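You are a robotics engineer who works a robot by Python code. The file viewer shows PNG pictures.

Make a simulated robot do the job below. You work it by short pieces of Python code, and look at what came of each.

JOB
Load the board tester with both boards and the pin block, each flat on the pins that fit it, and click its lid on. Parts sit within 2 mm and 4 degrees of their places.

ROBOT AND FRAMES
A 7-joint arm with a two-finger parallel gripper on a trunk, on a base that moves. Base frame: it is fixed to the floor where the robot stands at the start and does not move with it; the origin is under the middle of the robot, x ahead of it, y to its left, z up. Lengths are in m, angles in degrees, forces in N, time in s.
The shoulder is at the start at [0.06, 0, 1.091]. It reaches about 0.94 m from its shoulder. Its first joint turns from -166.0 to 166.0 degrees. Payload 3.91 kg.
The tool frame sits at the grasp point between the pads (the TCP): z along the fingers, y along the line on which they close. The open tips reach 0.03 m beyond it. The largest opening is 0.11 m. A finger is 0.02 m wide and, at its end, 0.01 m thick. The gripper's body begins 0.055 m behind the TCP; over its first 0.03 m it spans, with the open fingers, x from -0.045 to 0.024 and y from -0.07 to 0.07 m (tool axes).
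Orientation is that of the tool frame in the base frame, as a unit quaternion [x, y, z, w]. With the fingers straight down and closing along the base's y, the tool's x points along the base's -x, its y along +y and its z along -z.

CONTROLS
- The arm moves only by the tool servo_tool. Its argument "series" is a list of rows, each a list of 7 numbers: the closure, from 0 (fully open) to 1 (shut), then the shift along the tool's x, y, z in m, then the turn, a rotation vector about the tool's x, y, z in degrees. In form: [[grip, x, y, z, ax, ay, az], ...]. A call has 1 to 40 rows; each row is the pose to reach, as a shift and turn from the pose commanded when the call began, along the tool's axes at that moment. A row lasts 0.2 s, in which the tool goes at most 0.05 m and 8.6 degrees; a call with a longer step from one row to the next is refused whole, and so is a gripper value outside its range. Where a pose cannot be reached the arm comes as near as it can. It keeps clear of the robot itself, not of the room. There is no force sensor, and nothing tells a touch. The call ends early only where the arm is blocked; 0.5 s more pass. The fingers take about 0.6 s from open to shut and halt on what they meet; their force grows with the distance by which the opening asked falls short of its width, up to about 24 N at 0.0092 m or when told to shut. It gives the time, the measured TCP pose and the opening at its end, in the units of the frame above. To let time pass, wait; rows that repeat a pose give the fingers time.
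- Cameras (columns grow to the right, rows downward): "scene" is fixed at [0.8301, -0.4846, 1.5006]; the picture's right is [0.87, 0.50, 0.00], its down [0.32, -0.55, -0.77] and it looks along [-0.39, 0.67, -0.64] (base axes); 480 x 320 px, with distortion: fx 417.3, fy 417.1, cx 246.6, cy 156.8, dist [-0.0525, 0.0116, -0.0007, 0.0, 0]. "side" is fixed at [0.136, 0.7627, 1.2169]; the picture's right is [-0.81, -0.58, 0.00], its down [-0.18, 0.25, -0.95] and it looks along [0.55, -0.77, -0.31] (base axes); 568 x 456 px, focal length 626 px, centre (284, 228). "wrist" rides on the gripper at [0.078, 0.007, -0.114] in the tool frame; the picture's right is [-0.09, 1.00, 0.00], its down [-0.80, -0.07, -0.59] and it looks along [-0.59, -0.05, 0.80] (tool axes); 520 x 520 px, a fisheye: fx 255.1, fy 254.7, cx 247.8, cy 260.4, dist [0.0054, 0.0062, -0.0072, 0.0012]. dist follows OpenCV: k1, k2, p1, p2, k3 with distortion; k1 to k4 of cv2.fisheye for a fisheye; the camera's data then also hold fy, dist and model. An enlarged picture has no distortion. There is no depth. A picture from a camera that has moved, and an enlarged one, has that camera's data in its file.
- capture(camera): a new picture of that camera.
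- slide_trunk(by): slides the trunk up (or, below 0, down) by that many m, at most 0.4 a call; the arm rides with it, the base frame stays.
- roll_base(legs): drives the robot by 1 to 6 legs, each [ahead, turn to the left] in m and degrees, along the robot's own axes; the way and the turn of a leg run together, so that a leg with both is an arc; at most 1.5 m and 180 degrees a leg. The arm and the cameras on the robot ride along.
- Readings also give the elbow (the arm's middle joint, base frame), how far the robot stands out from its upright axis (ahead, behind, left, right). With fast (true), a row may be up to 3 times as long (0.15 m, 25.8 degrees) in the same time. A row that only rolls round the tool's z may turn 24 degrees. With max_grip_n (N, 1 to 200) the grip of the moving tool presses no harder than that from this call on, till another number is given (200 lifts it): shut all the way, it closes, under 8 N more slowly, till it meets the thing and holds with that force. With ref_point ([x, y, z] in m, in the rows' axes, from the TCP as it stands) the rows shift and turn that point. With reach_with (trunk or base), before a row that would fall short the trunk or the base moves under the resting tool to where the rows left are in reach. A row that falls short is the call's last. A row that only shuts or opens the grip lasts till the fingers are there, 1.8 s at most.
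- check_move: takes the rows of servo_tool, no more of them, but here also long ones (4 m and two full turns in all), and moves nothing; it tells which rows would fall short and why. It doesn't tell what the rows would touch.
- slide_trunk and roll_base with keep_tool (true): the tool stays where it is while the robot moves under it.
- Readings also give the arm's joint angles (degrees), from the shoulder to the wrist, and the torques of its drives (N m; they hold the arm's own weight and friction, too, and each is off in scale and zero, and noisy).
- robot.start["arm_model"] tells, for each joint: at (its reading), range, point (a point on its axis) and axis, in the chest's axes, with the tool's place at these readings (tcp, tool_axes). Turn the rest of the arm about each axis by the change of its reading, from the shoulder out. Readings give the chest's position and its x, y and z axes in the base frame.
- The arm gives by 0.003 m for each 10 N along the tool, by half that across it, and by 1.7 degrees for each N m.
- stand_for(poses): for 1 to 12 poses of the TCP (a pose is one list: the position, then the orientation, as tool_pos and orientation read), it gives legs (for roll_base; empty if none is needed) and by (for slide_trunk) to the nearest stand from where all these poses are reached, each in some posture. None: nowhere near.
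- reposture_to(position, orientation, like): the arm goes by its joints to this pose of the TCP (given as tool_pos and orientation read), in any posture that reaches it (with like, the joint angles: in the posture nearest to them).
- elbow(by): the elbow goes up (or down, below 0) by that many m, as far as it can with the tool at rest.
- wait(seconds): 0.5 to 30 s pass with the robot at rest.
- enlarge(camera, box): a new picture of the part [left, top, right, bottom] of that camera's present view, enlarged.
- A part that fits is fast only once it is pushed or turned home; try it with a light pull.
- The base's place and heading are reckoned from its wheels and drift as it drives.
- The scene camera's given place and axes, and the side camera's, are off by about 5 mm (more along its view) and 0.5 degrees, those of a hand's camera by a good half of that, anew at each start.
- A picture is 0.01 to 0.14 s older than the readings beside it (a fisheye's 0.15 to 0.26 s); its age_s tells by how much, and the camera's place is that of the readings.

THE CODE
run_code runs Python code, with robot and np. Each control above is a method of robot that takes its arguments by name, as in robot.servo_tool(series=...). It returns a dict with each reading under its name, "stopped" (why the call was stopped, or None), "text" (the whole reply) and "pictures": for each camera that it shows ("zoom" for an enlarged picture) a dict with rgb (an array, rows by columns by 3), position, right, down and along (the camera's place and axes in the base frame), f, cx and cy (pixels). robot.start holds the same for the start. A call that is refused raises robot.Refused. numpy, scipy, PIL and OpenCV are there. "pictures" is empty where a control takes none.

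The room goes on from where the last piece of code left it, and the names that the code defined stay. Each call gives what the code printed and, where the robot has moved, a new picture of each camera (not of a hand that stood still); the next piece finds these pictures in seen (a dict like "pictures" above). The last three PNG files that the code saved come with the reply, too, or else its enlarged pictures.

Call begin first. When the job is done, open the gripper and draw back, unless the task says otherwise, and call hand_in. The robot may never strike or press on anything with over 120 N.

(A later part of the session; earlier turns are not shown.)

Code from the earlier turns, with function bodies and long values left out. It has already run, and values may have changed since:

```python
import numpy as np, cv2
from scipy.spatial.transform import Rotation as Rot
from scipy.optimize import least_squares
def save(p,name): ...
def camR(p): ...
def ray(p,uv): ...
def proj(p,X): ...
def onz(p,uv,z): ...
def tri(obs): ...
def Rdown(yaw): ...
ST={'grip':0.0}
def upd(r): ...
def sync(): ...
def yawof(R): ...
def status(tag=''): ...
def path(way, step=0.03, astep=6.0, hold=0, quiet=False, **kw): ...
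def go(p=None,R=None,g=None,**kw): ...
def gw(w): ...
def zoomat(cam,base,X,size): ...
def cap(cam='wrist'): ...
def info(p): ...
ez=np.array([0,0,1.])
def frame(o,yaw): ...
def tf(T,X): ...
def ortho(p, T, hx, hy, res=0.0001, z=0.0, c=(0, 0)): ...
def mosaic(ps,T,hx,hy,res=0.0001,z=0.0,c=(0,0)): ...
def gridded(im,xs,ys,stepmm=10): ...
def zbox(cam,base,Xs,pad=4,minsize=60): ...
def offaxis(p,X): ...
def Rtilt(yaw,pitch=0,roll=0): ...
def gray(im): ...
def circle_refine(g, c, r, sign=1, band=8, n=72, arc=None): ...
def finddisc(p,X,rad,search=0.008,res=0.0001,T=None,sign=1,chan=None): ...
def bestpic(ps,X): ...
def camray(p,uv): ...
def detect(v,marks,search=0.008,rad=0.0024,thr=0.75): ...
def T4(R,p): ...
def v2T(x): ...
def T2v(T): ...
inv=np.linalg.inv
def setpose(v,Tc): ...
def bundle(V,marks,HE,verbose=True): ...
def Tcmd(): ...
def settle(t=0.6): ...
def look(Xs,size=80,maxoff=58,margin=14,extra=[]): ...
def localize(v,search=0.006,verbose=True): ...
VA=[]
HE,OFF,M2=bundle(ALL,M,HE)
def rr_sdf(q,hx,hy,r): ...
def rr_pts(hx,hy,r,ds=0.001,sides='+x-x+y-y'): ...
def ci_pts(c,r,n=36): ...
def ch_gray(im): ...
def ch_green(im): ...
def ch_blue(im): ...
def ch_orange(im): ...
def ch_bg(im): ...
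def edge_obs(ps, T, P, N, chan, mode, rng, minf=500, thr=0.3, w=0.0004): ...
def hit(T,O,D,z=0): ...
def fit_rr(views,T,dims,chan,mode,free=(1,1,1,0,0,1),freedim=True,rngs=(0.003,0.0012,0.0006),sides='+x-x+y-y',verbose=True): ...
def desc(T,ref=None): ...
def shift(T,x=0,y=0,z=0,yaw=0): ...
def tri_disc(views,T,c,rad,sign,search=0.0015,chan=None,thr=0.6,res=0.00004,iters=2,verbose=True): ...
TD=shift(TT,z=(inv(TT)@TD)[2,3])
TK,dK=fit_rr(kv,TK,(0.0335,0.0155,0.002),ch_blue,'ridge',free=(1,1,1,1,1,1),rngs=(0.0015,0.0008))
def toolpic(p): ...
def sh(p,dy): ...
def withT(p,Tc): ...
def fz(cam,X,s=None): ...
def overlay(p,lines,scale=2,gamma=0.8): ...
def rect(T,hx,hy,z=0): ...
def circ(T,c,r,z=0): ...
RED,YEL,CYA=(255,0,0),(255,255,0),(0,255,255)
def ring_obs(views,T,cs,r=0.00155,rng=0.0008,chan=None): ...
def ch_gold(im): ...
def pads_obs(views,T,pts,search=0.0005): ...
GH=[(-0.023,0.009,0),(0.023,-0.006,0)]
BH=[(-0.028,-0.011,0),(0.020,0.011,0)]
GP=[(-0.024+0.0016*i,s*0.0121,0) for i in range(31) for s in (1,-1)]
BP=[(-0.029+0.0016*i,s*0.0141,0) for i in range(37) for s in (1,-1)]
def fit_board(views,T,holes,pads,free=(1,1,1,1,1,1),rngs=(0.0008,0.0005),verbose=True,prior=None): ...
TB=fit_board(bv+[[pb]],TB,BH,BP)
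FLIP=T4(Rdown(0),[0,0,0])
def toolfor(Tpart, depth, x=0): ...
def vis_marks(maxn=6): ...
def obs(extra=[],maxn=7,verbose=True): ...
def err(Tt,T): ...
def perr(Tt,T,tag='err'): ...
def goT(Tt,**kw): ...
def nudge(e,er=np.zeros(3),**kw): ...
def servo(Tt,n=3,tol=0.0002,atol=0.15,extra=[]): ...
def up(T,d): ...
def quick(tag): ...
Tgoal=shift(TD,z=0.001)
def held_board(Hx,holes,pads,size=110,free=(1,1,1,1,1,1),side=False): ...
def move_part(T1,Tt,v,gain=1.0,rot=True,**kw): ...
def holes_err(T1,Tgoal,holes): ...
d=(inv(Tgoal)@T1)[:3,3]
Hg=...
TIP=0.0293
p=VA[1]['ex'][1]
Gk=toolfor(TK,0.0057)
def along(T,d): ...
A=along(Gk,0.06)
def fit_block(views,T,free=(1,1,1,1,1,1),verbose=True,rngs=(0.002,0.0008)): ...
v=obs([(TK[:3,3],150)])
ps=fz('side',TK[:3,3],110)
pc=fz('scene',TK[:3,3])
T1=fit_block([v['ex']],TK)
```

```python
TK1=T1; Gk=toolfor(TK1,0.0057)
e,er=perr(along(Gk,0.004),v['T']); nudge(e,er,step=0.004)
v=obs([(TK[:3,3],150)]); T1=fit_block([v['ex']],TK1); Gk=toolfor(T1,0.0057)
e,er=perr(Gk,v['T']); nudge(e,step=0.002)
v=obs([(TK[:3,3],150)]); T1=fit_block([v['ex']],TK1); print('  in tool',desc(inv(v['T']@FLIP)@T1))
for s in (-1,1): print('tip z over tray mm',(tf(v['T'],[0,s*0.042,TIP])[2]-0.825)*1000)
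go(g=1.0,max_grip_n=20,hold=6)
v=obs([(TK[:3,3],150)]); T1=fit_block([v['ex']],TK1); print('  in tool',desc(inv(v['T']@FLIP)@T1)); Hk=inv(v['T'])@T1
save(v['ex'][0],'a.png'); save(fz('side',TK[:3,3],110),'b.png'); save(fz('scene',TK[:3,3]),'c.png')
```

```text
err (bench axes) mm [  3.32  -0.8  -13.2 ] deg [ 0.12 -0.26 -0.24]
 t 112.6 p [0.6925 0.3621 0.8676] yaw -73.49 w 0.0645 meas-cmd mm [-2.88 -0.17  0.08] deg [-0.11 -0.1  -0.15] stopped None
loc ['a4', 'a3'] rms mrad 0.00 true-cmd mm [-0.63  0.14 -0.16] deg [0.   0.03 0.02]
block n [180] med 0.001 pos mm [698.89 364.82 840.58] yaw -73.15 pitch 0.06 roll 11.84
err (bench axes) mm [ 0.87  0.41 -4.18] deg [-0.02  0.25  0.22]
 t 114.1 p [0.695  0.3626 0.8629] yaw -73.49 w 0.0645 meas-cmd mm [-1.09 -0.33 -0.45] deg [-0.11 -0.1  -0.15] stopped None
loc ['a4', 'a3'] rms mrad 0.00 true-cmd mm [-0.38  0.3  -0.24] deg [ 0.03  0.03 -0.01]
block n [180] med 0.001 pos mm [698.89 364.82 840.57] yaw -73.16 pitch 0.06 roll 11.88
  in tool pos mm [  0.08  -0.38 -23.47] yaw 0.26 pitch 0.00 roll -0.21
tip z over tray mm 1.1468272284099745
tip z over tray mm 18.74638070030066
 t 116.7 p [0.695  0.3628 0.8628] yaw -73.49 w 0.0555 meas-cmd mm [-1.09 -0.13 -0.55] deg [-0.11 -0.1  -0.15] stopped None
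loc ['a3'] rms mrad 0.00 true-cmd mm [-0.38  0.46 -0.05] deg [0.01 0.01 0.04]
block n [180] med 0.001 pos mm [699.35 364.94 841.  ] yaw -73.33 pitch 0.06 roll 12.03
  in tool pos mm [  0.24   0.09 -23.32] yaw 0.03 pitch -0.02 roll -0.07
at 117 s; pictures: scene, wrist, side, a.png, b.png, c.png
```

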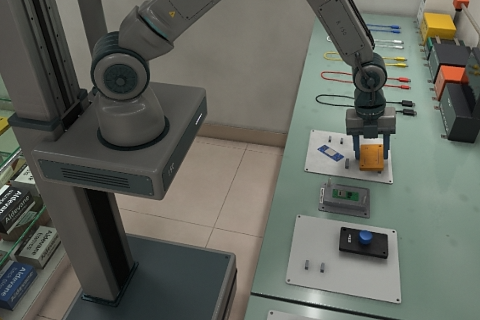

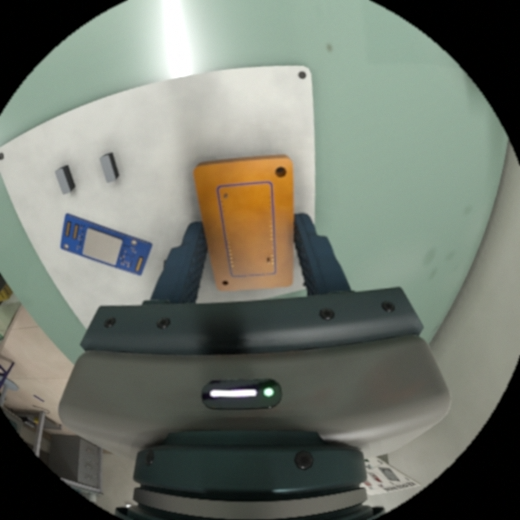

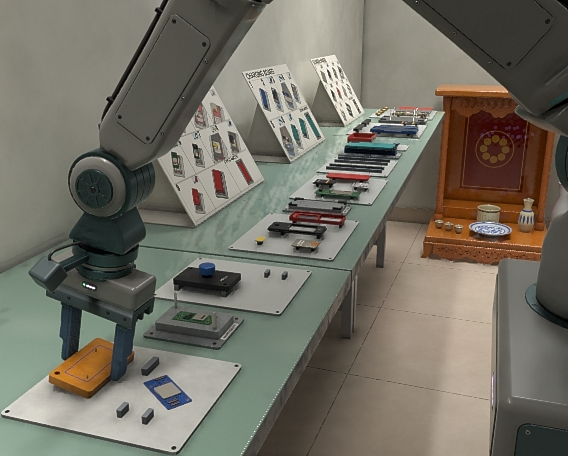

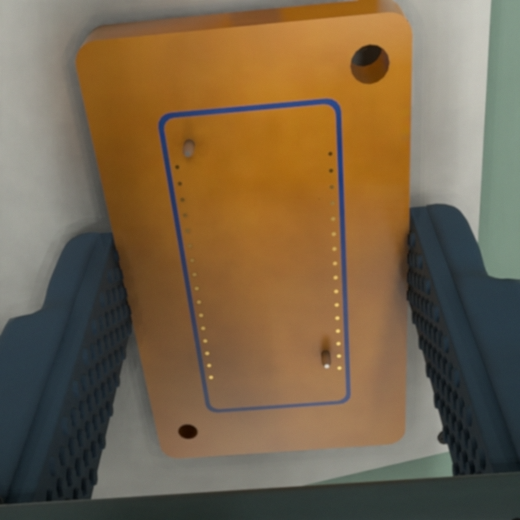

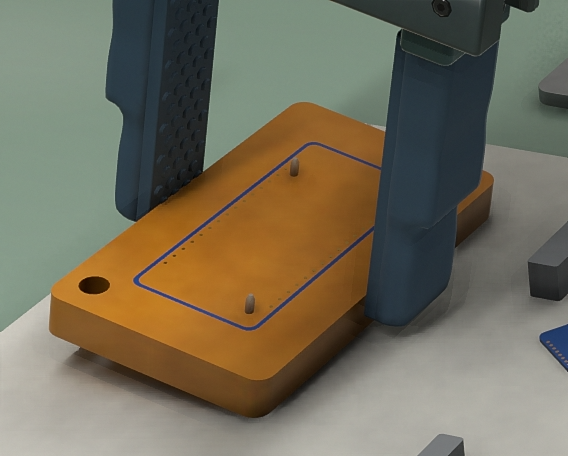

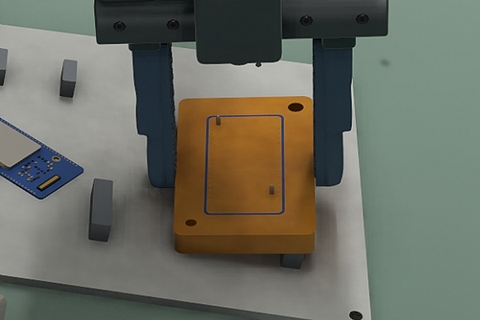

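```python
go(ST['cp']+0.012*ez,step=0.004,quiet=True)
go(ST['cp']+0.055*ez,step=0.012)
Kgoal=shift(TD,z=0.010)
A=up(Kgoal,0.06)@inv(Hk)
go(R=Rot.from_rotvec(-OFF[3:]).as_matrix()@A[:3,:3],astep=5)
goT(A,step=0.02)
def held_block(Hx,size=160,side=False):
    X=(Tcmd()@Hx)[:3,3]
    v=obs([(X,size)]); views=[v['ex']]
    if side: v['side']=fz('side',X,110); views.append([v['side']])
    T1=fit_block(views,v['T']@Hx)
    print('  in tool',desc(inv(v['T']@FLIP)@T1)); return v,T1,inv(v['T'])@T1
KH=[(-0.039,0.021,-0.010),(0.039,-0.021,-0.010)]
v,T1,Hk=held_block(Hk); print(desc(T1,Kgoal)); holes_err(T1,Kgoal,KH)
ps=fz('side',T1[:3,3],120)
save(v['ex'][0],'a.png'); save(overlay(ps,[(rect(T1,0.047,0.028),RED),(rect(T1,0.047,0.028,-0.01),YEL)]),'b.png'); save(fz('scene',TK[:3,3]),'c.png')
```

```text
t 119.6 p [0.6938 0.3639 0.9312] yaw -73.49 w 0.0555 meas-cmd mm [-2.29  0.97  0.85] deg [-0.11 -0.1  -0.15] stopped None
 t 123.8 p [0.6955 0.3638 0.9308] yaw 17.72 w 0.0555 meas-cmd mm [-0.59  0.87  0.45] deg [-0.06  0.14 -0.04] stopped None
 t 125.8 p [0.691  0.2032 0.9291] yaw 17.61 w 0.0555 meas-cmd mm [ 0.24 -0.49 -0.91] deg [ 0.07  0.04 -0.16] stopped None
loc ['t1', 't4', 'a1', 'b1'] rms mrad 0.06 true-cmd mm [ 0.37 -1.07 -0.1 ] deg [ 0.05  0.06 -0.13]
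block n [180] med 0.001 pos mm [690.06 203.16 907.15] yaw 17.60 pitch 0.10 roll 0.08
  in tool pos mm [  0.21   0.1  -23.24] yaw 0.03 pitch 0.03 roll -0.06
pos mm [-0.03 -1.08 59.97] yaw -0.13 pitch 0.10 roll 0.08
   hole [-39.  21.] off mm [ 0.   -0.98 60.07]
   hole [ 39. -21.] off mm [-0.09 -1.16 59.88]
at 126 s; pictures: scene, wrist, side, a.png, b.png, c.png
```

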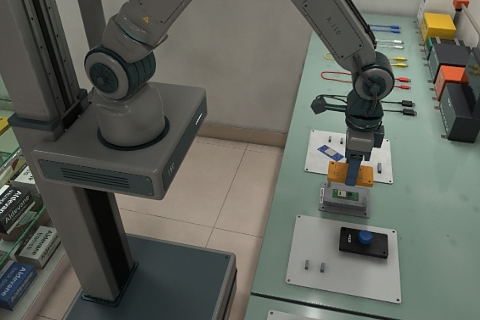

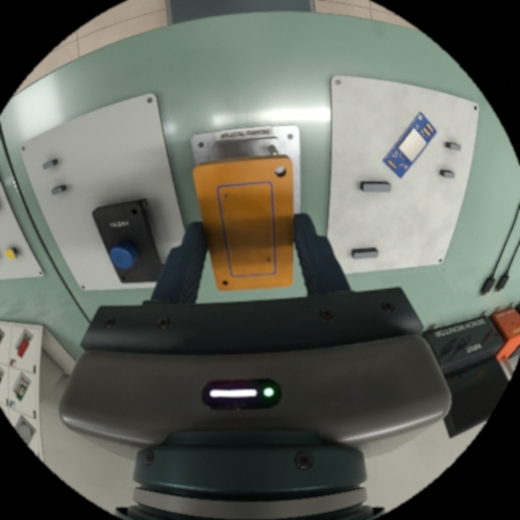

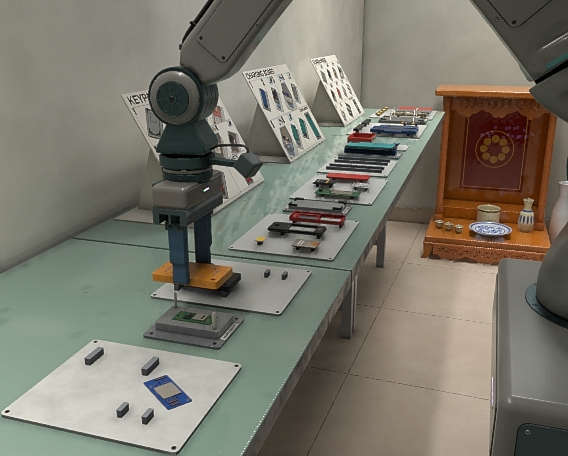

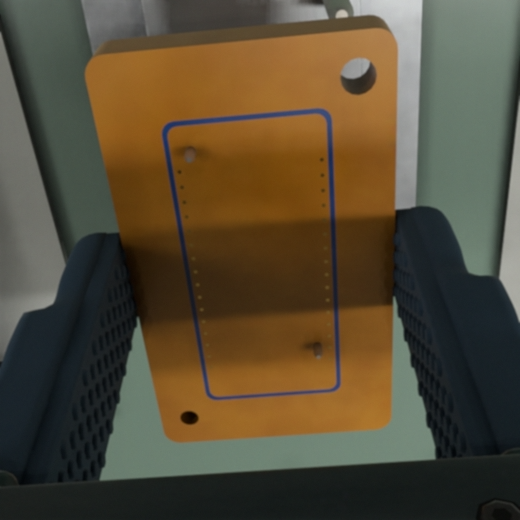

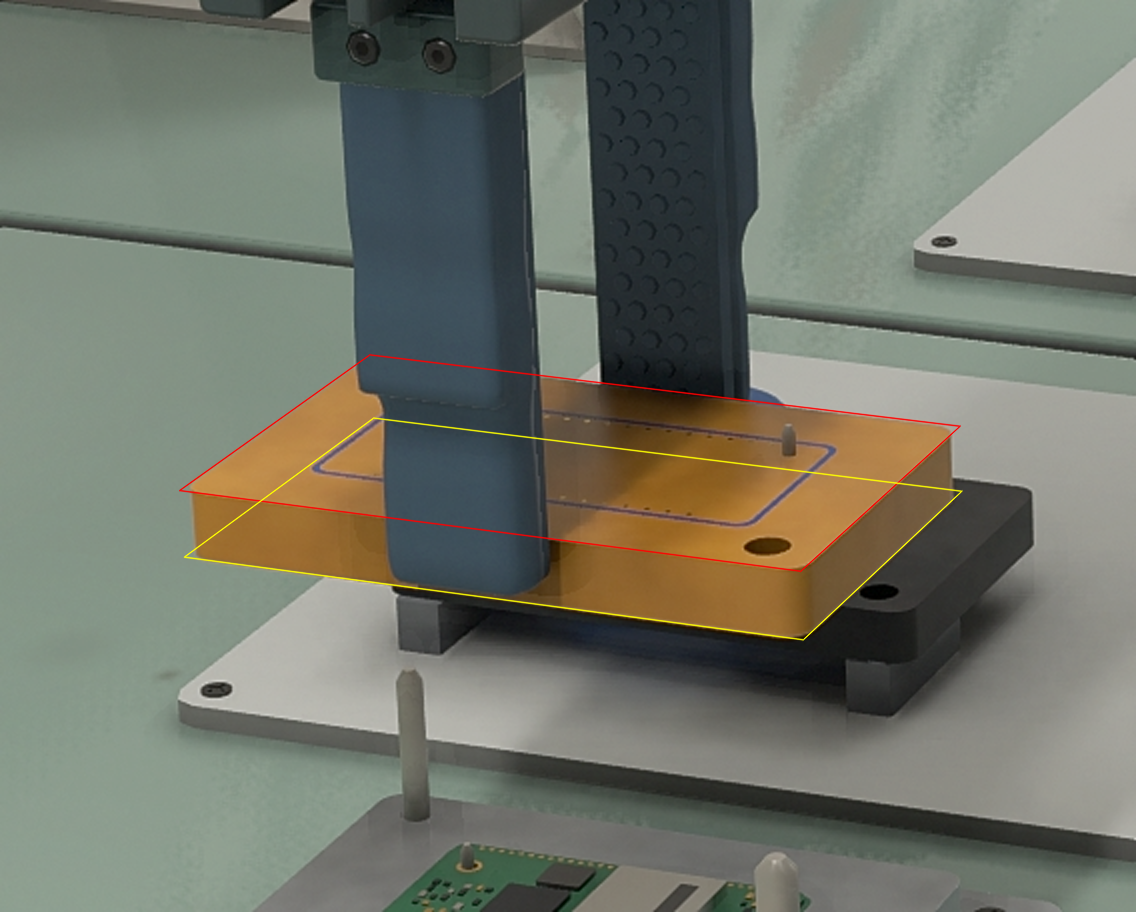

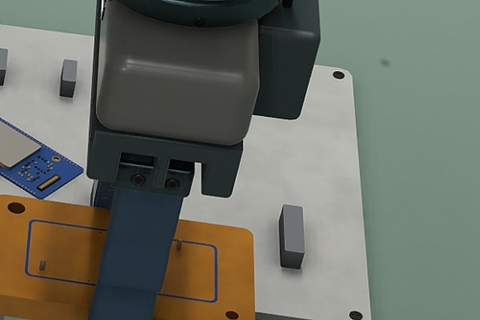

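```python
move_part(T1,up(Kgoal,0.033),v,step=0.008)
v,T1,Hk=held_block(Hk); print(desc(T1,Kgoal)); holes_err(T1,Kgoal,KH)
move_part(T1,up(Kgoal,0.026),v,rot=False,step=0.002)
v,T1,Hk=held_block(Hk); print(desc(T1,Kgoal)); holes_err(T1,Kgoal,KH)
d=(inv(Kgoal)@T1)[:3,3]
if np.hypot(d[0],d[1])<0.0008:
    move_part(T1,up(Kgoal,0.018),v,rot=False,step=0.0015)
    v,T1,Hk=held_block(Hk); print(desc(T1,Kgoal)); holes_err(T1,Kgoal,KH)
ps=fz('side',T1[:3,3],110)
save(v['ex'][0],'a.png'); save(overlay(ps,[]),'b.png')
```

```text
t 127.6 p [0.6883 0.2035 0.9033] yaw 17.61 w 0.0555 meas-cmd mm [-2.1  -1.25  0.26] deg [ 0.12  0.16 -0.28] stopped None
loc ['t1', 't4', 'a1', 'b1'] rms mrad 0.05 true-cmd mm [-0.39 -1.24  0.72] deg [ 0.16  0.22 -0.24]
block n [180] med 0.001 pos mm [688.95 204.07 880.99] yaw 17.62 pitch 0.11 roll 0.13
  in tool pos mm [  0.22   0.1  -23.26] yaw 0.04 pitch 0.02 roll -0.08
pos mm [-0.81  0.13 33.81] yaw -0.11 pitch 0.11 roll 0.13
   hole [-39.  21.] off mm [-0.79  0.22 33.93]
   hole [ 39. -21.] off mm [-0.87  0.08 33.69]
 t 129.4 p [0.6901 0.2043 0.8954] yaw 17.61 w 0.0555 meas-cmd mm [-1.11 -0.57  0.17] deg [ 0.12  0.16 -0.28] stopped None
loc ['t1', 't4', 'a1', 'b1'] rms mrad 0.11 true-cmd mm [-0.63 -0.98 -0.38] deg [ 0.24  0.16 -0.24]
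block n [180] med 0.001 pos mm [689.54 204.49 872.07] yaw 17.62 pitch 0.01 roll 0.20
  in tool pos mm [  0.22   0.1  -23.27] yaw 0.04 pitch 0.01 roll -0.06
pos mm [-0.11  0.34 24.89] yaw -0.11 pitch 0.01 roll 0.20
   hole [-39.  21.] off mm [-0.08  0.45 24.97]
   hole [ 39. -21.] off mm [-0.16  0.3  24.81]
 t 131.1 p [0.6906 0.2046 0.8891] yaw 17.61 w 0.0555 meas-cmd mm [-0.83  0.02  0.76] deg [ 0.1   0.28 -0.28] stopped None
loc ['t1', 't4', 'a1', 'b1'] rms mrad 0.09 true-cmd mm [-0.22 -0.6   0.55] deg [ 0.17  0.28 -0.22]
block n [180] med 0.001 pos mm [690.13 204.55 866.09] yaw 17.65 pitch 0.14 roll 0.16
  in tool pos mm [  0.23   0.1  -23.29] yaw 0.04 pitch -0.00 roll -0.08
pos mm [ 0.46  0.23 18.91] yaw -0.08 pitch 0.14 roll 0.16
   hole [-39.  21.] off mm [ 0.46  0.31 19.07]
   hole [ 39. -21.] off mm [ 0.4   0.2  18.76]
at 132 s; pictures: scene, wrist, side, a.png, b.png
```

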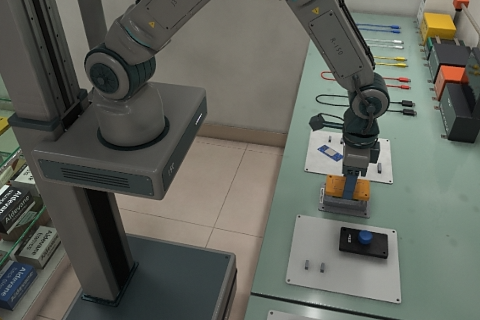

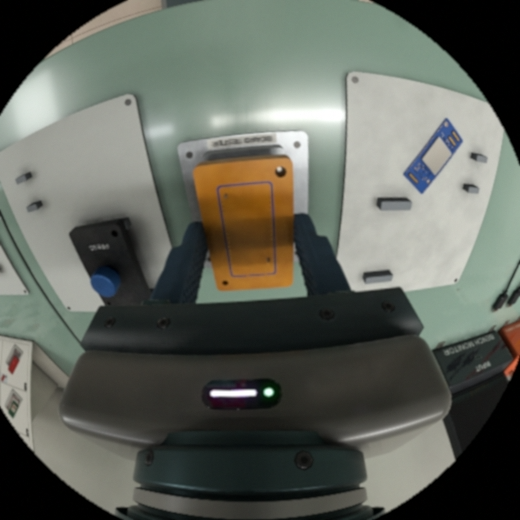

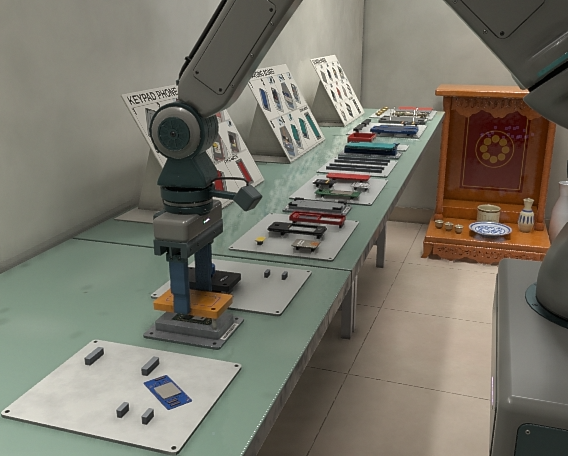

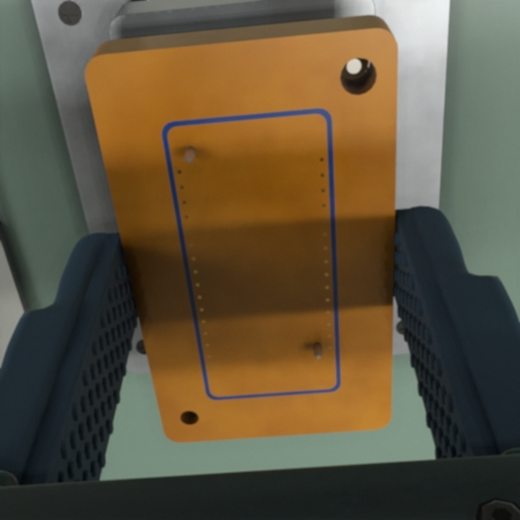

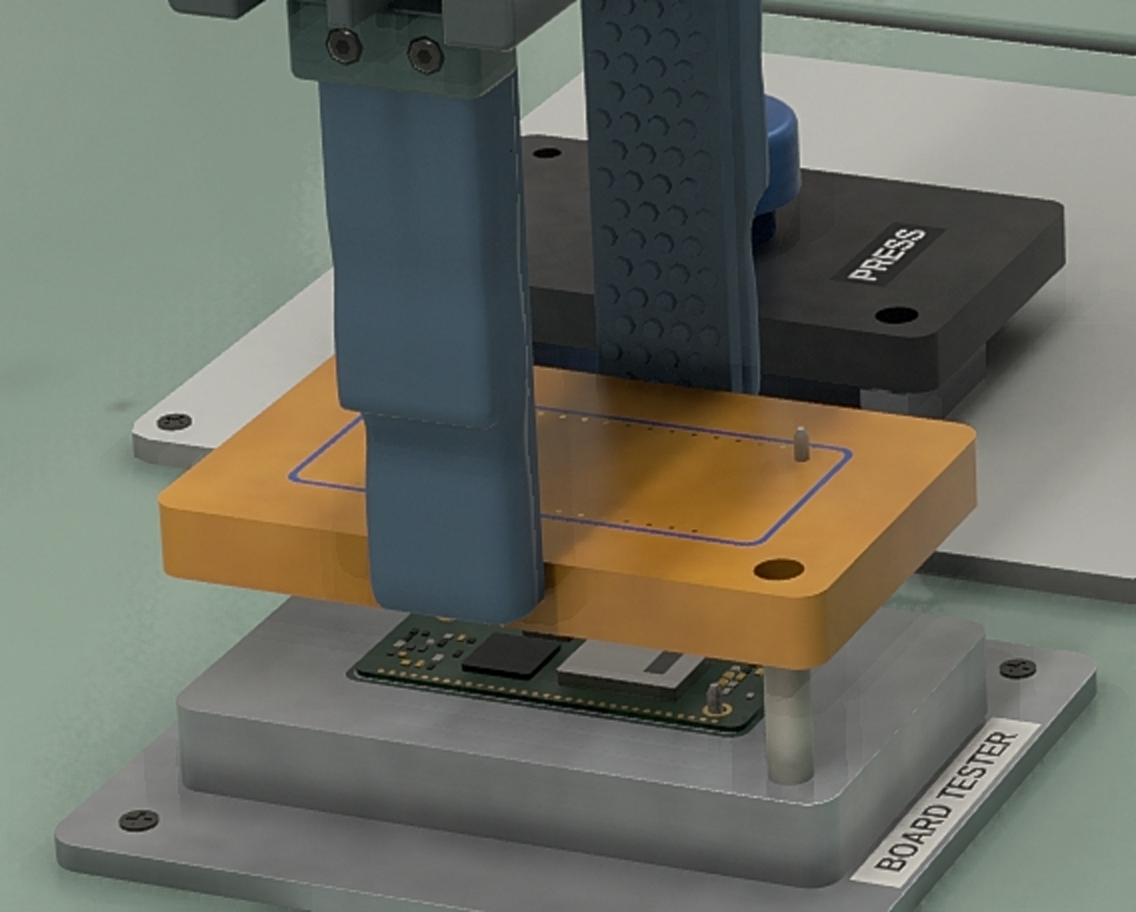

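```python
for h in (0.011,0.005,0.001):
    move_part(T1,up(Kgoal,h),v,rot=False,step=0.0015,quiet=True)
    v,T1,Hk=held_block(Hk); print(desc(T1,Kgoal))
    if (inv(Kgoal)@T1)[2,3]>h+0.0018: print('held up'); break
ps=fz('side',T1[:3,3],110)
save(v['ex'][0],'a.png'); save(overlay(ps,[]),'b.png')
```

```text
loc ['t1', 't4', 'a1', 'b1'] rms mrad 0.08 true-cmd mm [ 0.04 -0.12  0.4 ] deg [ 0.09  0.18 -0.22]
block n [180] med 0.001 pos mm [690.07 204.64 858.01] yaw 17.65 pitch 0.07 roll 0.06
  in tool pos mm [  0.24   0.1  -23.31] yaw 0.04 pitch -0.01 roll -0.06
pos mm [ 0.43  0.33 10.83] yaw -0.08 pitch 0.07 roll 0.06
loc ['t1', 't3', 't4', 'a1', 'b1'] rms mrad 0.08 true-cmd mm [ 0.23  0.27 -0.15] deg [ 0.04  0.28 -0.15]
block n [180] med 0.001 pos mm [689.89 204.57 851.66] yaw 17.69 pitch 0.18 roll 0.01
  in tool pos mm [  0.23   0.09 -23.29] yaw 0.02 pitch -0.00 roll -0.10
pos mm [0.24 0.31 4.48] yaw -0.03 pitch 0.18 roll 0.01
loc ['t1', 't3', 't4', 'a1', 'b1'] rms mrad 0.16 true-cmd mm [ 0.41  0.62 -0.39] deg [ 0.1   0.28 -0.18]
block n [180] med 0.001 pos mm [689.95 204.57 847.92] yaw 17.66 pitch 0.16 roll 0.09
  in tool pos mm [  0.24   0.09 -23.31] yaw 0.02 pitch -0.00 roll -0.07
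pos mm [0.3  0.29 0.74] yaw -0.06 pitch 0.16 roll 0.09
at 137 s; pictures: scene, wrist, side, a.png, b.png
```

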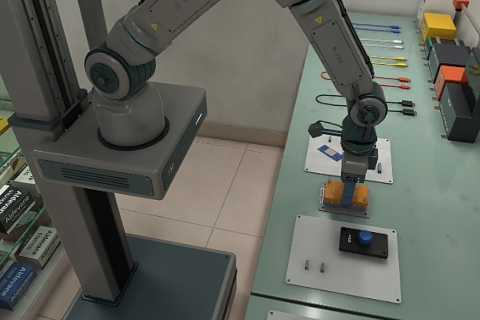

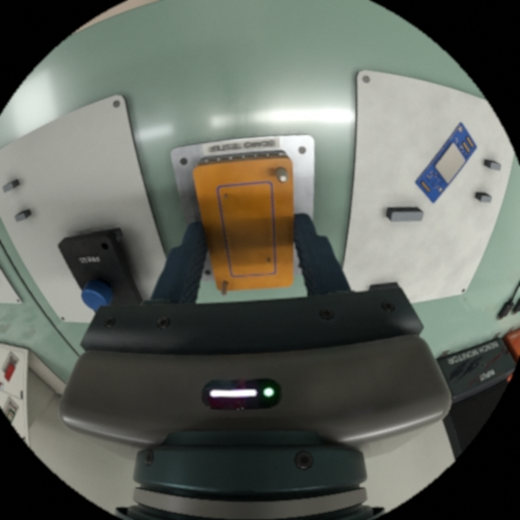

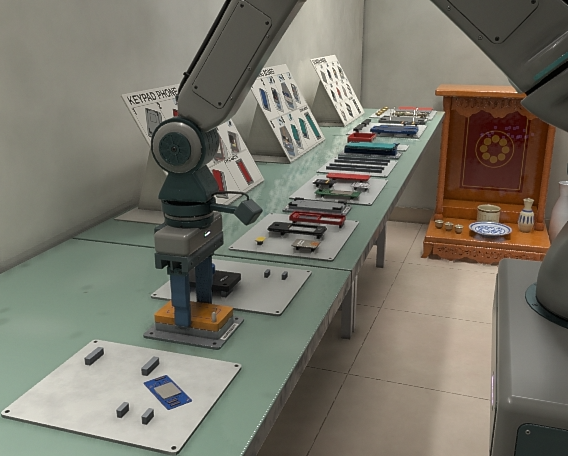

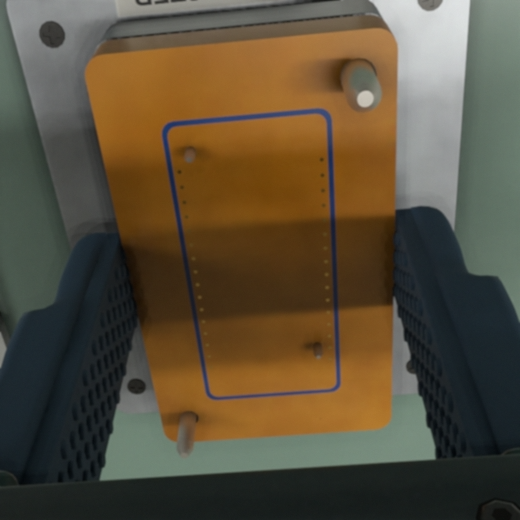

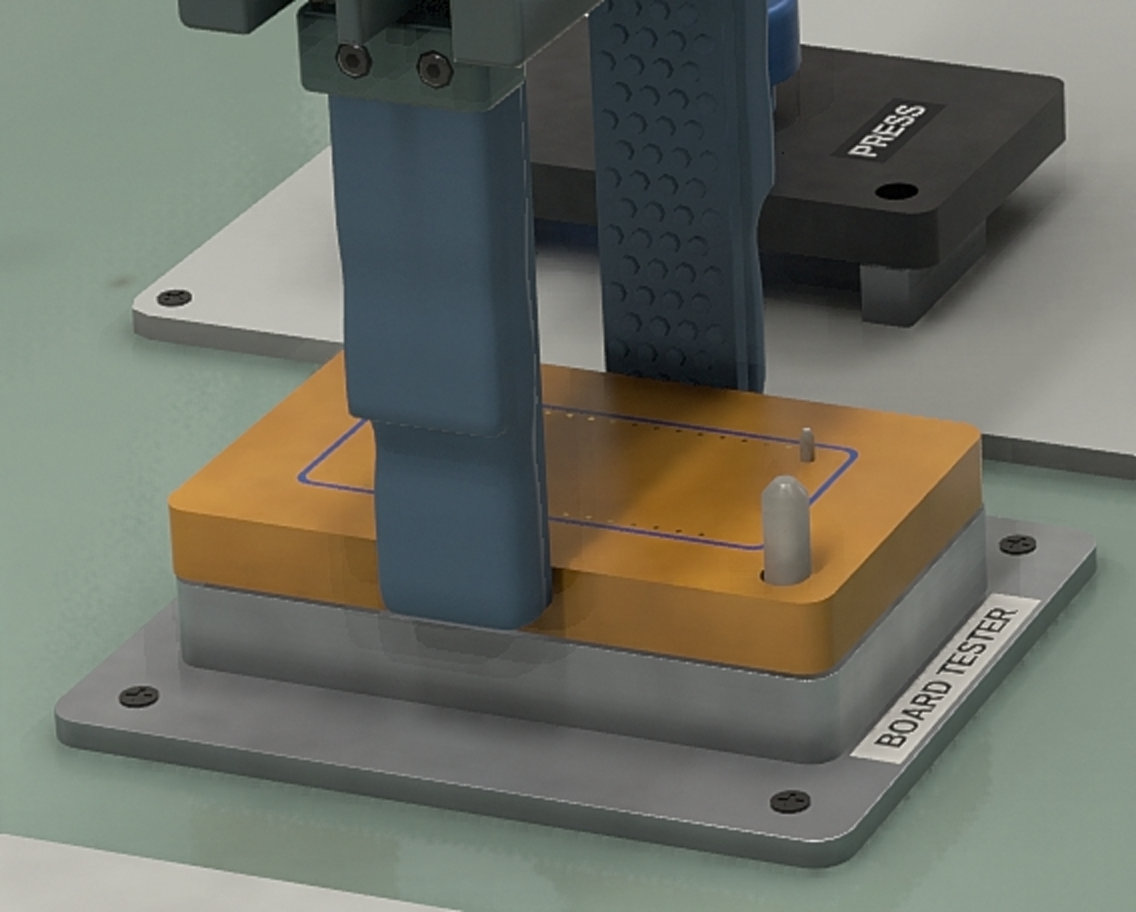

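```python
nudge(-0.0013*ez,step=0.001,quiet=True)
v,T1,Hk=held_block(Hk); print(desc(T1,Kgoal))
go(g=gw(0.066),hold=4)
go(ST['cp']+0.010*ez,step=0.003,quiet=True)
go(ST['cp']+0.035*ez,step=0.012)
v=obs([(Kgoal[:3,3],130)]); ps=fz('side',Kgoal[:3,3],100); pc=fz('scene',Kgoal[:3,3])
TKs=fit_block([v['ex'],[ps],[pc]],Kgoal); print(desc(TKs,Kgoal))
save(v['ex'][0],'a.png'); save(overlay(ps,[]),'b.png')
```

```text
loc ['t1', 't3', 't4', 'a1', 'b1'] rms mrad 0.11 true-cmd mm [0.14 0.43 0.1 ] deg [ 0.13  0.22 -0.25]
block n [180] med 0.001 pos mm [689.7  204.4  847.12] yaw 17.61 pitch 0.03 roll 0.03
  in tool pos mm [  0.23   0.1  -23.3 ] yaw 0.04 pitch -0.07 roll -0.14
pos mm [ 0.    0.21 -0.06] yaw -0.11 pitch 0.03 roll 0.03
 t 139.5 p [0.6904 0.2036 0.8708] yaw 18.19 w 0.0654 meas-cmd mm [-0.21  0.19  0.97] deg [0.   0.15 0.3 ] stopped None
 t 141.9 p [0.688  0.2036 0.9145] yaw 18.19 w 0.0654 meas-cmd mm [-2.61  0.19 -0.33] deg [0.   0.15 0.3 ] stopped None
loc ['t1', 't2', 't3', 't4', 'a1', 'b1'] rms mrad 0.11 true-cmd mm [-0.64 -0.9  -0.44] deg [0.11 0.23 0.25]
block n [180, 169, 158] med 0.004 pos mm [689.66 204.45 847.14] yaw 17.64 pitch 0.04 roll -0.05
pos mm [-0.02  0.27 -0.04] yaw -0.09 pitch 0.04 roll -0.05
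at 143 s; pictures: scene, wrist, side, a.png, b.png
```

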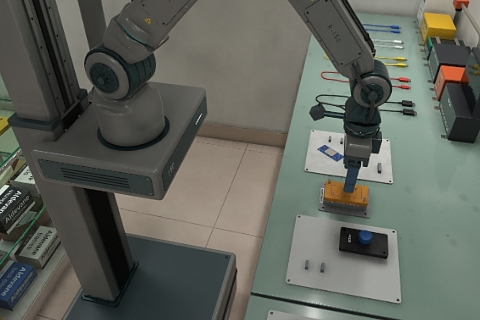

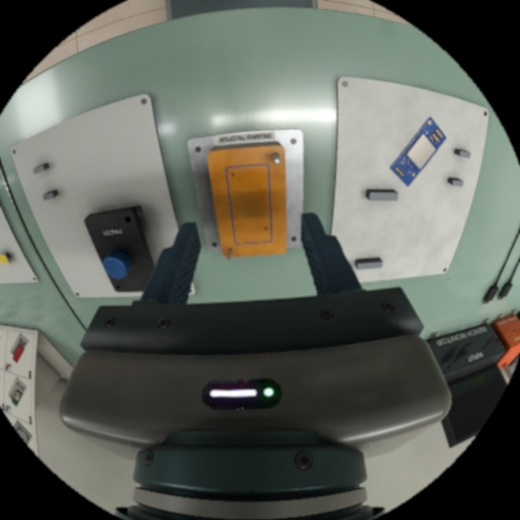

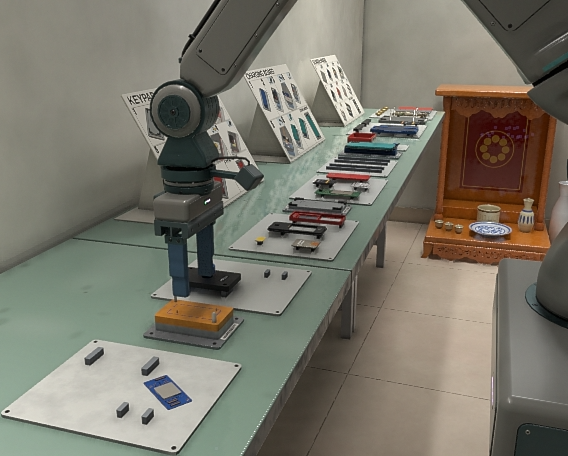

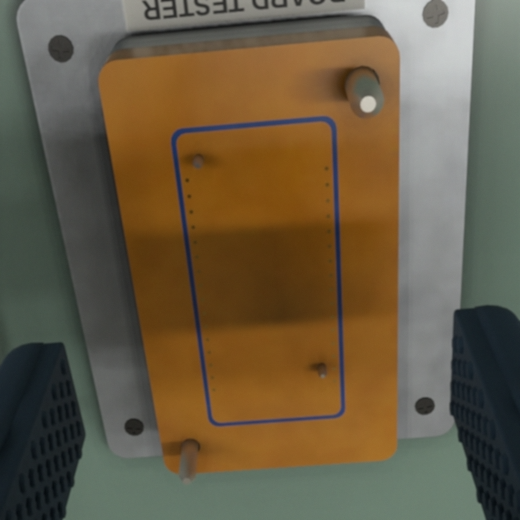

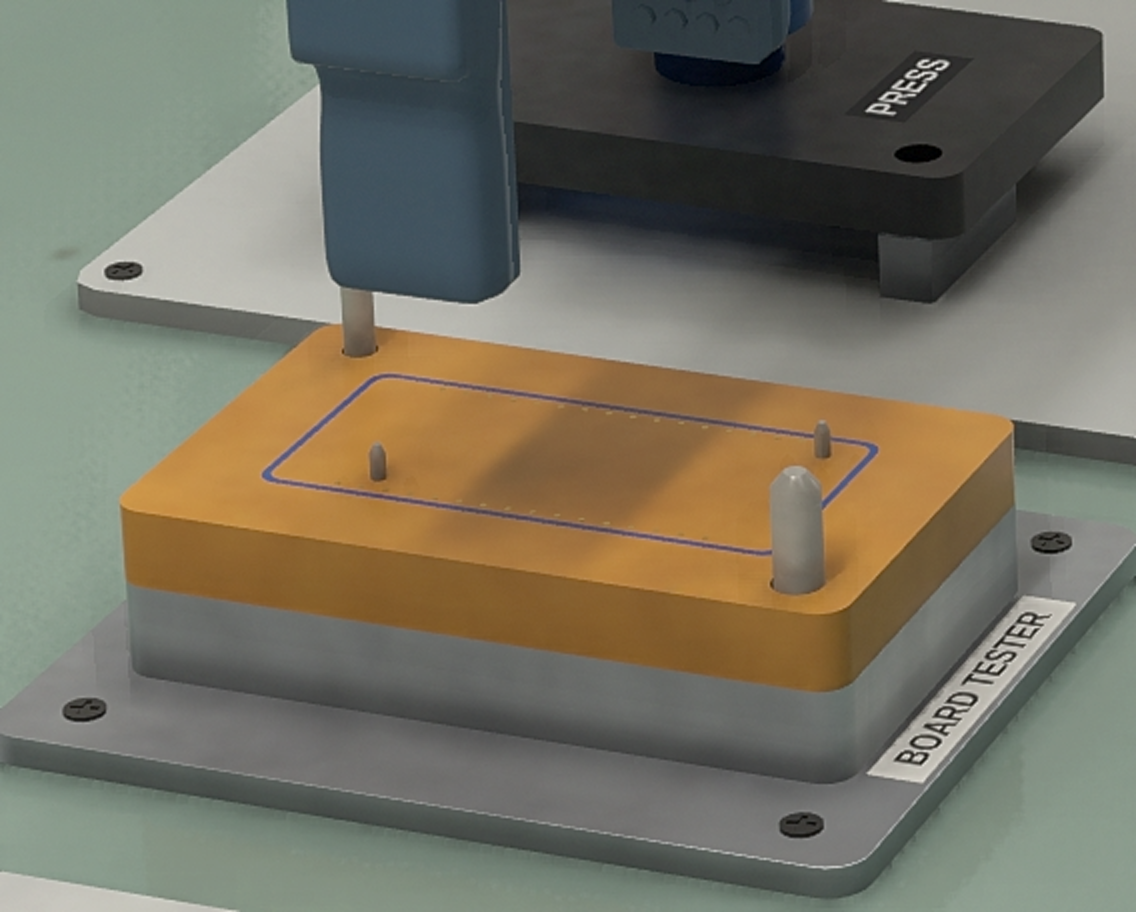

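```python
p=VA[4]['ex'][0]
for uv in [(423,413),(440,399),(507,445),(490,460),(320,515)]: print('stand corner in board frame',tf(inv(TB),onz(p,uv,0.835))*1000)
TB=frame(TB[:3,3],-18.81)
Gb=toolfor(TB,0.001)
go(np.r_[ST['cp'][:2],0.925],g=gw(0.037),quiet=True)
goT(up(Gb,0.06))
goT(up(Gb,0.014),step=0.012)
v=obs([(TB[:3,3],115)]); T1=fit_board([v['ex']],TB,BH,BP); print(desc(T1,TB)); print('  in tool',desc(inv(v['T']@FLIP)@T1)); perr(up(Gb,0.014),v['T'])
save(v['ex'][0],'a.png'); save(overlay(fz('side',TB[:3,3]),[]),'b.png')
```

```text
stand corner in board frame [-29.4183  32.3503   9.0418]
stand corner in board frame [-33.0944  30.447    9.0394]
stand corner in board frame [-42.8695  44.1512   9.0469]
stand corner in board frame [-39.1299  46.4551   9.0496]
stand corner in board frame [-4.4991 48.5886  9.06  ]
 t 145.5 p [0.6015 0.3416 0.9142] yaw -18.76 w 0.037 meas-cmd mm [-2.22  0.06  0.41] deg [-0.18  0.07 -0.01] stopped None
 t 146.6 p [0.602  0.3417 0.8684] yaw -18.64 w 0.037 meas-cmd mm [-1.72  0.16  0.61] deg [-0.18  0.07  0.1 ] stopped None
loc ['a1'] rms mrad 0.00 true-cmd mm [-0.36 -0.22  0.06] deg [-0.01  0.02 -0.02]
rings [36, 36] pads 74 med res 0.011 ring r 1.50 pad y bias [0.0, -0.0] x 0.0 pos mm [602.77 342.15 826.54] yaw -19.04 pitch 0.01 roll -0.02
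pos mm [0.13 0.34 0.57] yaw -0.23 pitch 0.01 roll -0.02
  in tool pos mm [  0.41   0.68 -41.8 ] yaw -0.21 pitch 0.00 roll 0.00
err (bench axes) mm [ 0.41  0.1  -0.06] deg [ 0.01 -0.02  0.02]
at 147 s; pictures: scene, wrist, side, a.png, b.png
```

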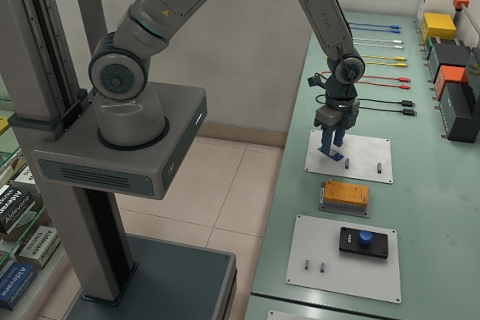

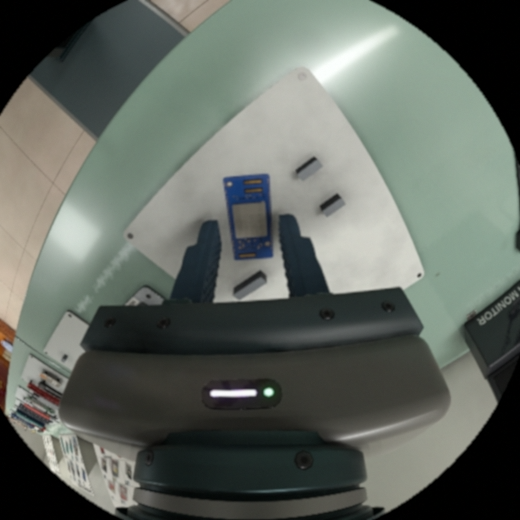

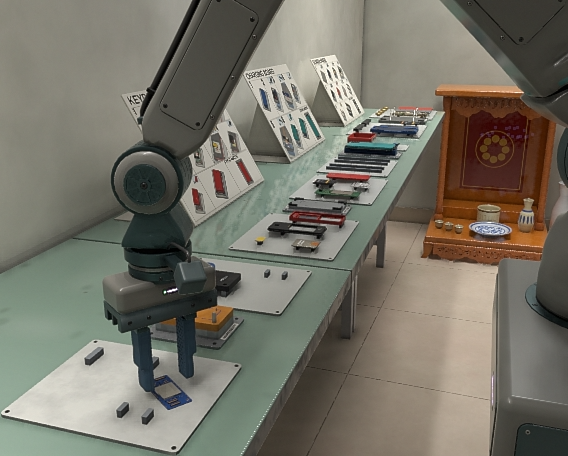

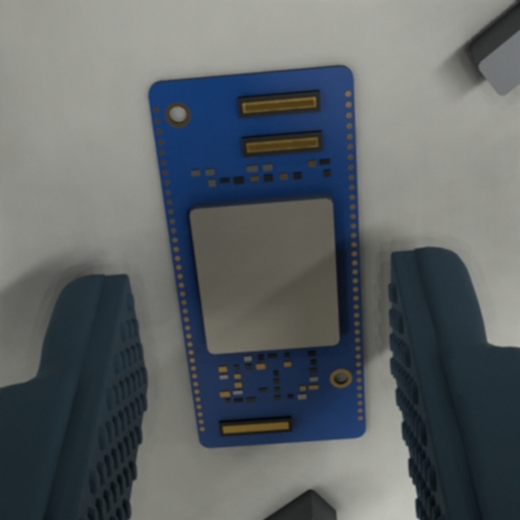

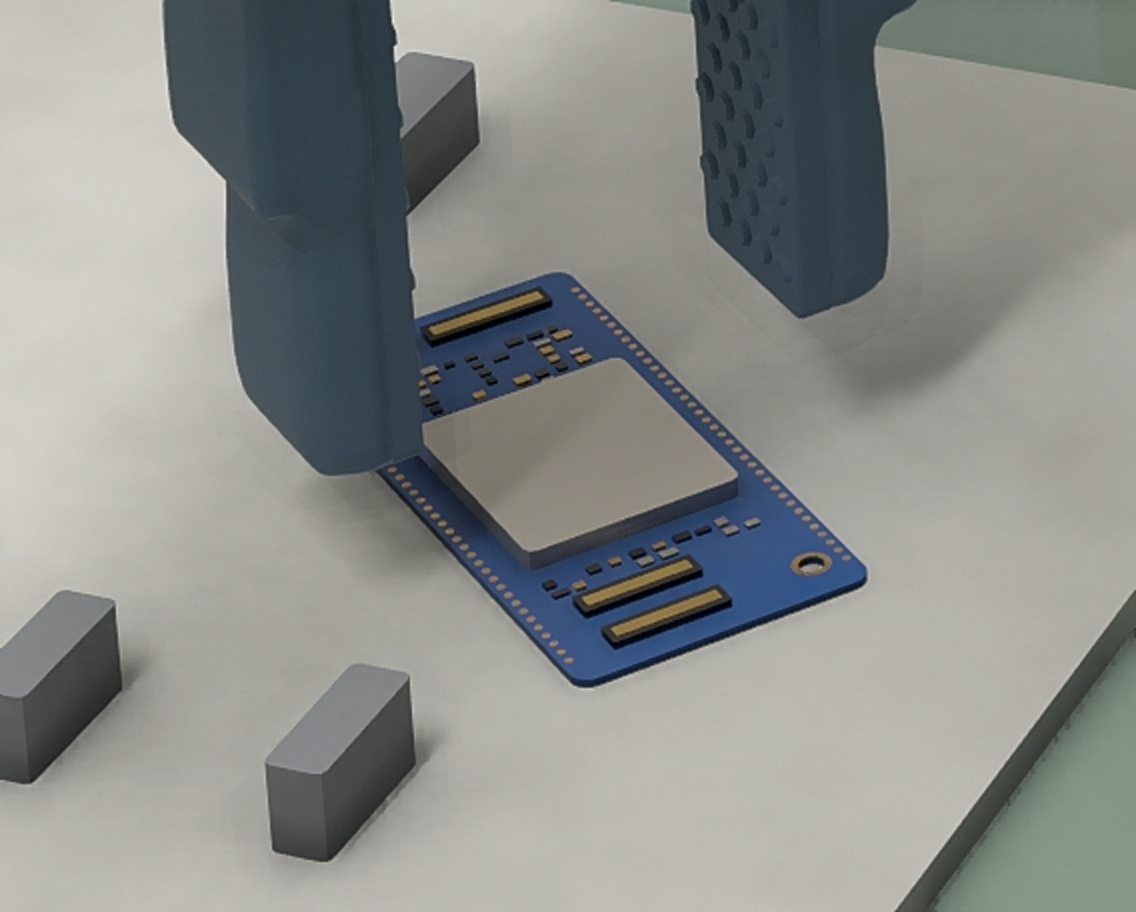

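```python
def board_rel(Tguess=None,verbose=True):
    v=look([],extra=[(TB[:3,3],115)])
    Tg=TB if Tguess is None else Tguess
    T1=fit_board([v['ex']],Tg,BH,BP,rngs=(0.001,0.0006,0.0004),verbose=False)
    H=inv(v['T']@FLIP)@T1
    if verbose: print('cmd z %.2f'%(ST['cp'][2]*1000),'meas z %.2f'%(ST['p'][2]*1000),'  in tool',desc(H),'tq',ST['r']['joint torques'])
    return v,T1,H
Tt=toolfor(T1,-0.002); e,er=err(Tt,v['T']); nudge(e,er,step=0.003,quiet=True)
v,T1,H=board_rel()
zs=[H[2,3]]
for i in range(5):
    lat=v['T'][:3,:3]@FLIP[:3,:3]@np.array([0,H[1,3],0]) if i==0 else np.zeros(3)
    nudge(-0.001*ez+lat,quiet=True); v,T1,H=board_rel(T1); zs.append(H[2,3])
    if H[2,3]>-0.029 and zs[-1]-zs[-2]<0.0003: break
save(v['ex'][0],'a.png'); save(overlay(fz('side',TB[:3,3]),[]),'b.png')
```

```text
cmd z 857.29 meas z 857.30   in tool pos mm [  0.26  -0.08 -31.42] yaw 0.28 pitch 0.01 roll -0.02 tq [0.07, -15.25, 0.37, -3.53, 0.05, 0.06, 0.02]
cmd z 856.29 meas z 855.50   in tool pos mm [  0.28  -0.22 -30.41] yaw 0.28 pitch -0.01 roll -0.00 tq [0.46, -15.09, 0.53, -2.97, 0.02, 0.06, 0.04]
cmd z 855.29 meas z 855.90   in tool pos mm [  0.32  -0.4  -29.32] yaw 0.28 pitch -0.01 roll -0.00 tq [0.1, -14.96, 0.59, -3.43, 0.07, 0.02, 0.04]
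cmd z 854.29 meas z 854.30   in tool pos mm [  0.34  -0.54 -28.21] yaw 0.28 pitch -0.01 roll -0.01 tq [0.06, -15.03, 0.54, -2.85, 0.03, 0.08, 0.01]
cmd z 853.29 meas z 853.90   in tool pos mm [  0.37  -0.52 -27.86] yaw 0.28 pitch 0.05 roll -0.03 tq [0.7, -14.15, 0.55, -2.87, 0.11, -0.08, -0.04]
cmd z 852.29 meas z 853.90   in tool pos mm [  0.38  -0.54 -27.9 ] yaw 0.28 pitch 0.06 roll -0.02 tq [0.1, -13.89, 0.7, -2.68, 0.05, 0.03, -0.01]
at 154 s; pictures: scene, wrist, side, a.png, b.png
```

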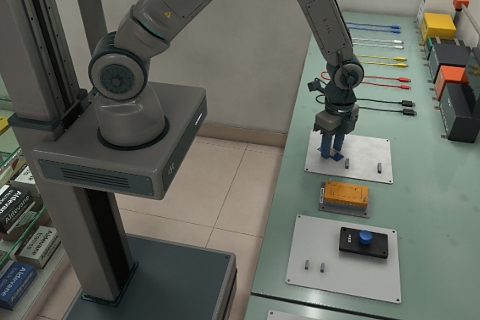

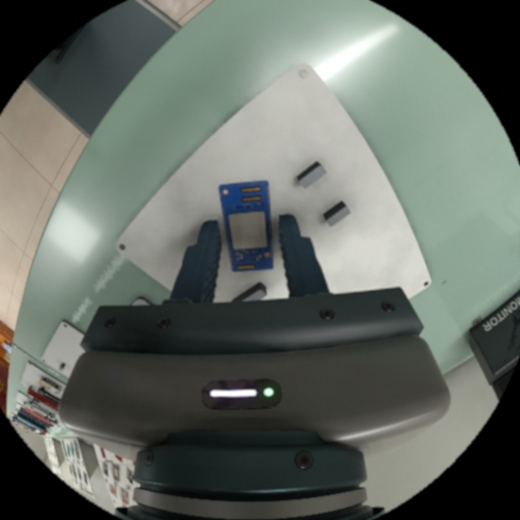

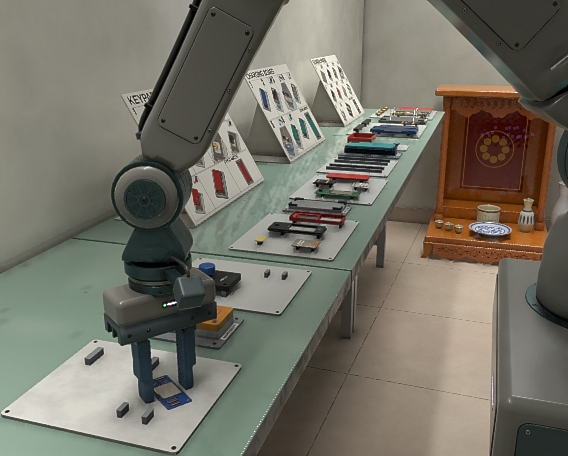

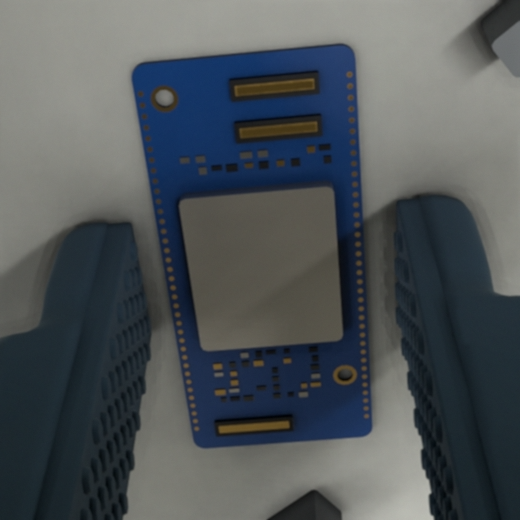

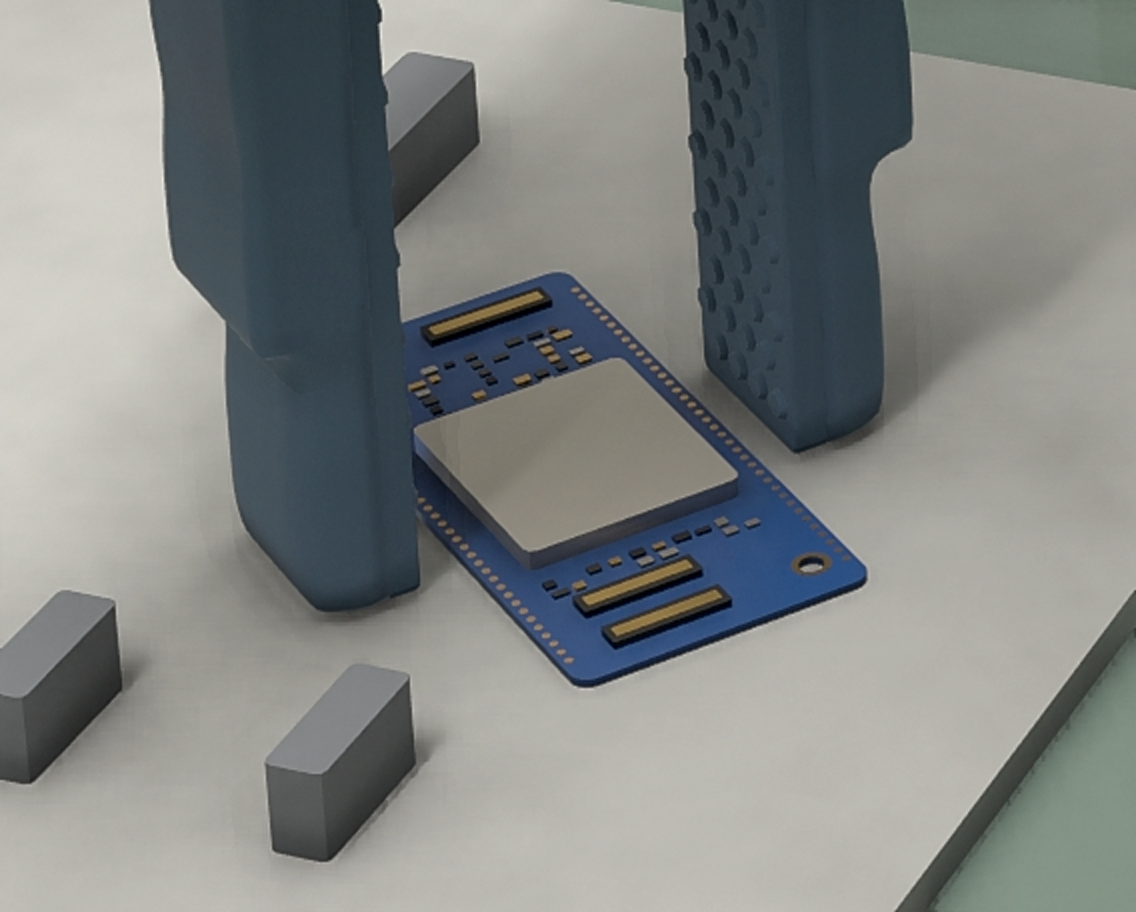

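```python
TIP=0.0289
nudge(0.0008*ez,quiet=True); v,T1,H=board_rel(T1)
go(g=1.0,max_grip_n=12,hold=7); v,T1,H=board_rel(T1)
nudge(0.005*ez,step=0.001); v,T1,H=board_rel(Tcmd()@FLIP@H)
save(v['ex'][0],'a.png'); save(overlay(fz('side',TB[:3,3]),[]),'b.png')
```

```text
cmd z 853.09 meas z 853.90   in tool pos mm [  0.37  -0.52 -27.86] yaw 0.29 pitch 0.05 roll -0.02 tq [0.32, -13.76, 0.52, -2.57, 0.07, -0.05, 0.07]
 t 157.1 p [0.6024 0.3431 0.8539] yaw -19.23 w 0.0292 meas-cmd mm [-1.89  1.13  0.81] deg [-0.08 -0.06 -0.28] stopped None
cmd z 853.09 meas z 853.90   in tool pos mm [  0.74   0.08 -27.91] yaw 0.07 pitch 0.02 roll -0.04 tq [0.31, -13.91, 0.58, -3.19, 0.09, 0.01, 0.04]
 t 159.1 p [0.6025 0.3422 0.8586] yaw -19.23 w 0.0292 meas-cmd mm [-1.79  0.23  0.51] deg [-0.08 -0.06 -0.28] stopped None
cmd z 858.09 meas z 858.60   in tool pos mm [  0.71   0.09 -27.84] yaw 0.07 pitch 0.03 roll -0.04 tq [0.36, -15.0, 0.3, -3.38, 0.04, 0.07, 0.01]
at 160 s; pictures: scene, wrist, side, a.png, b.png
```

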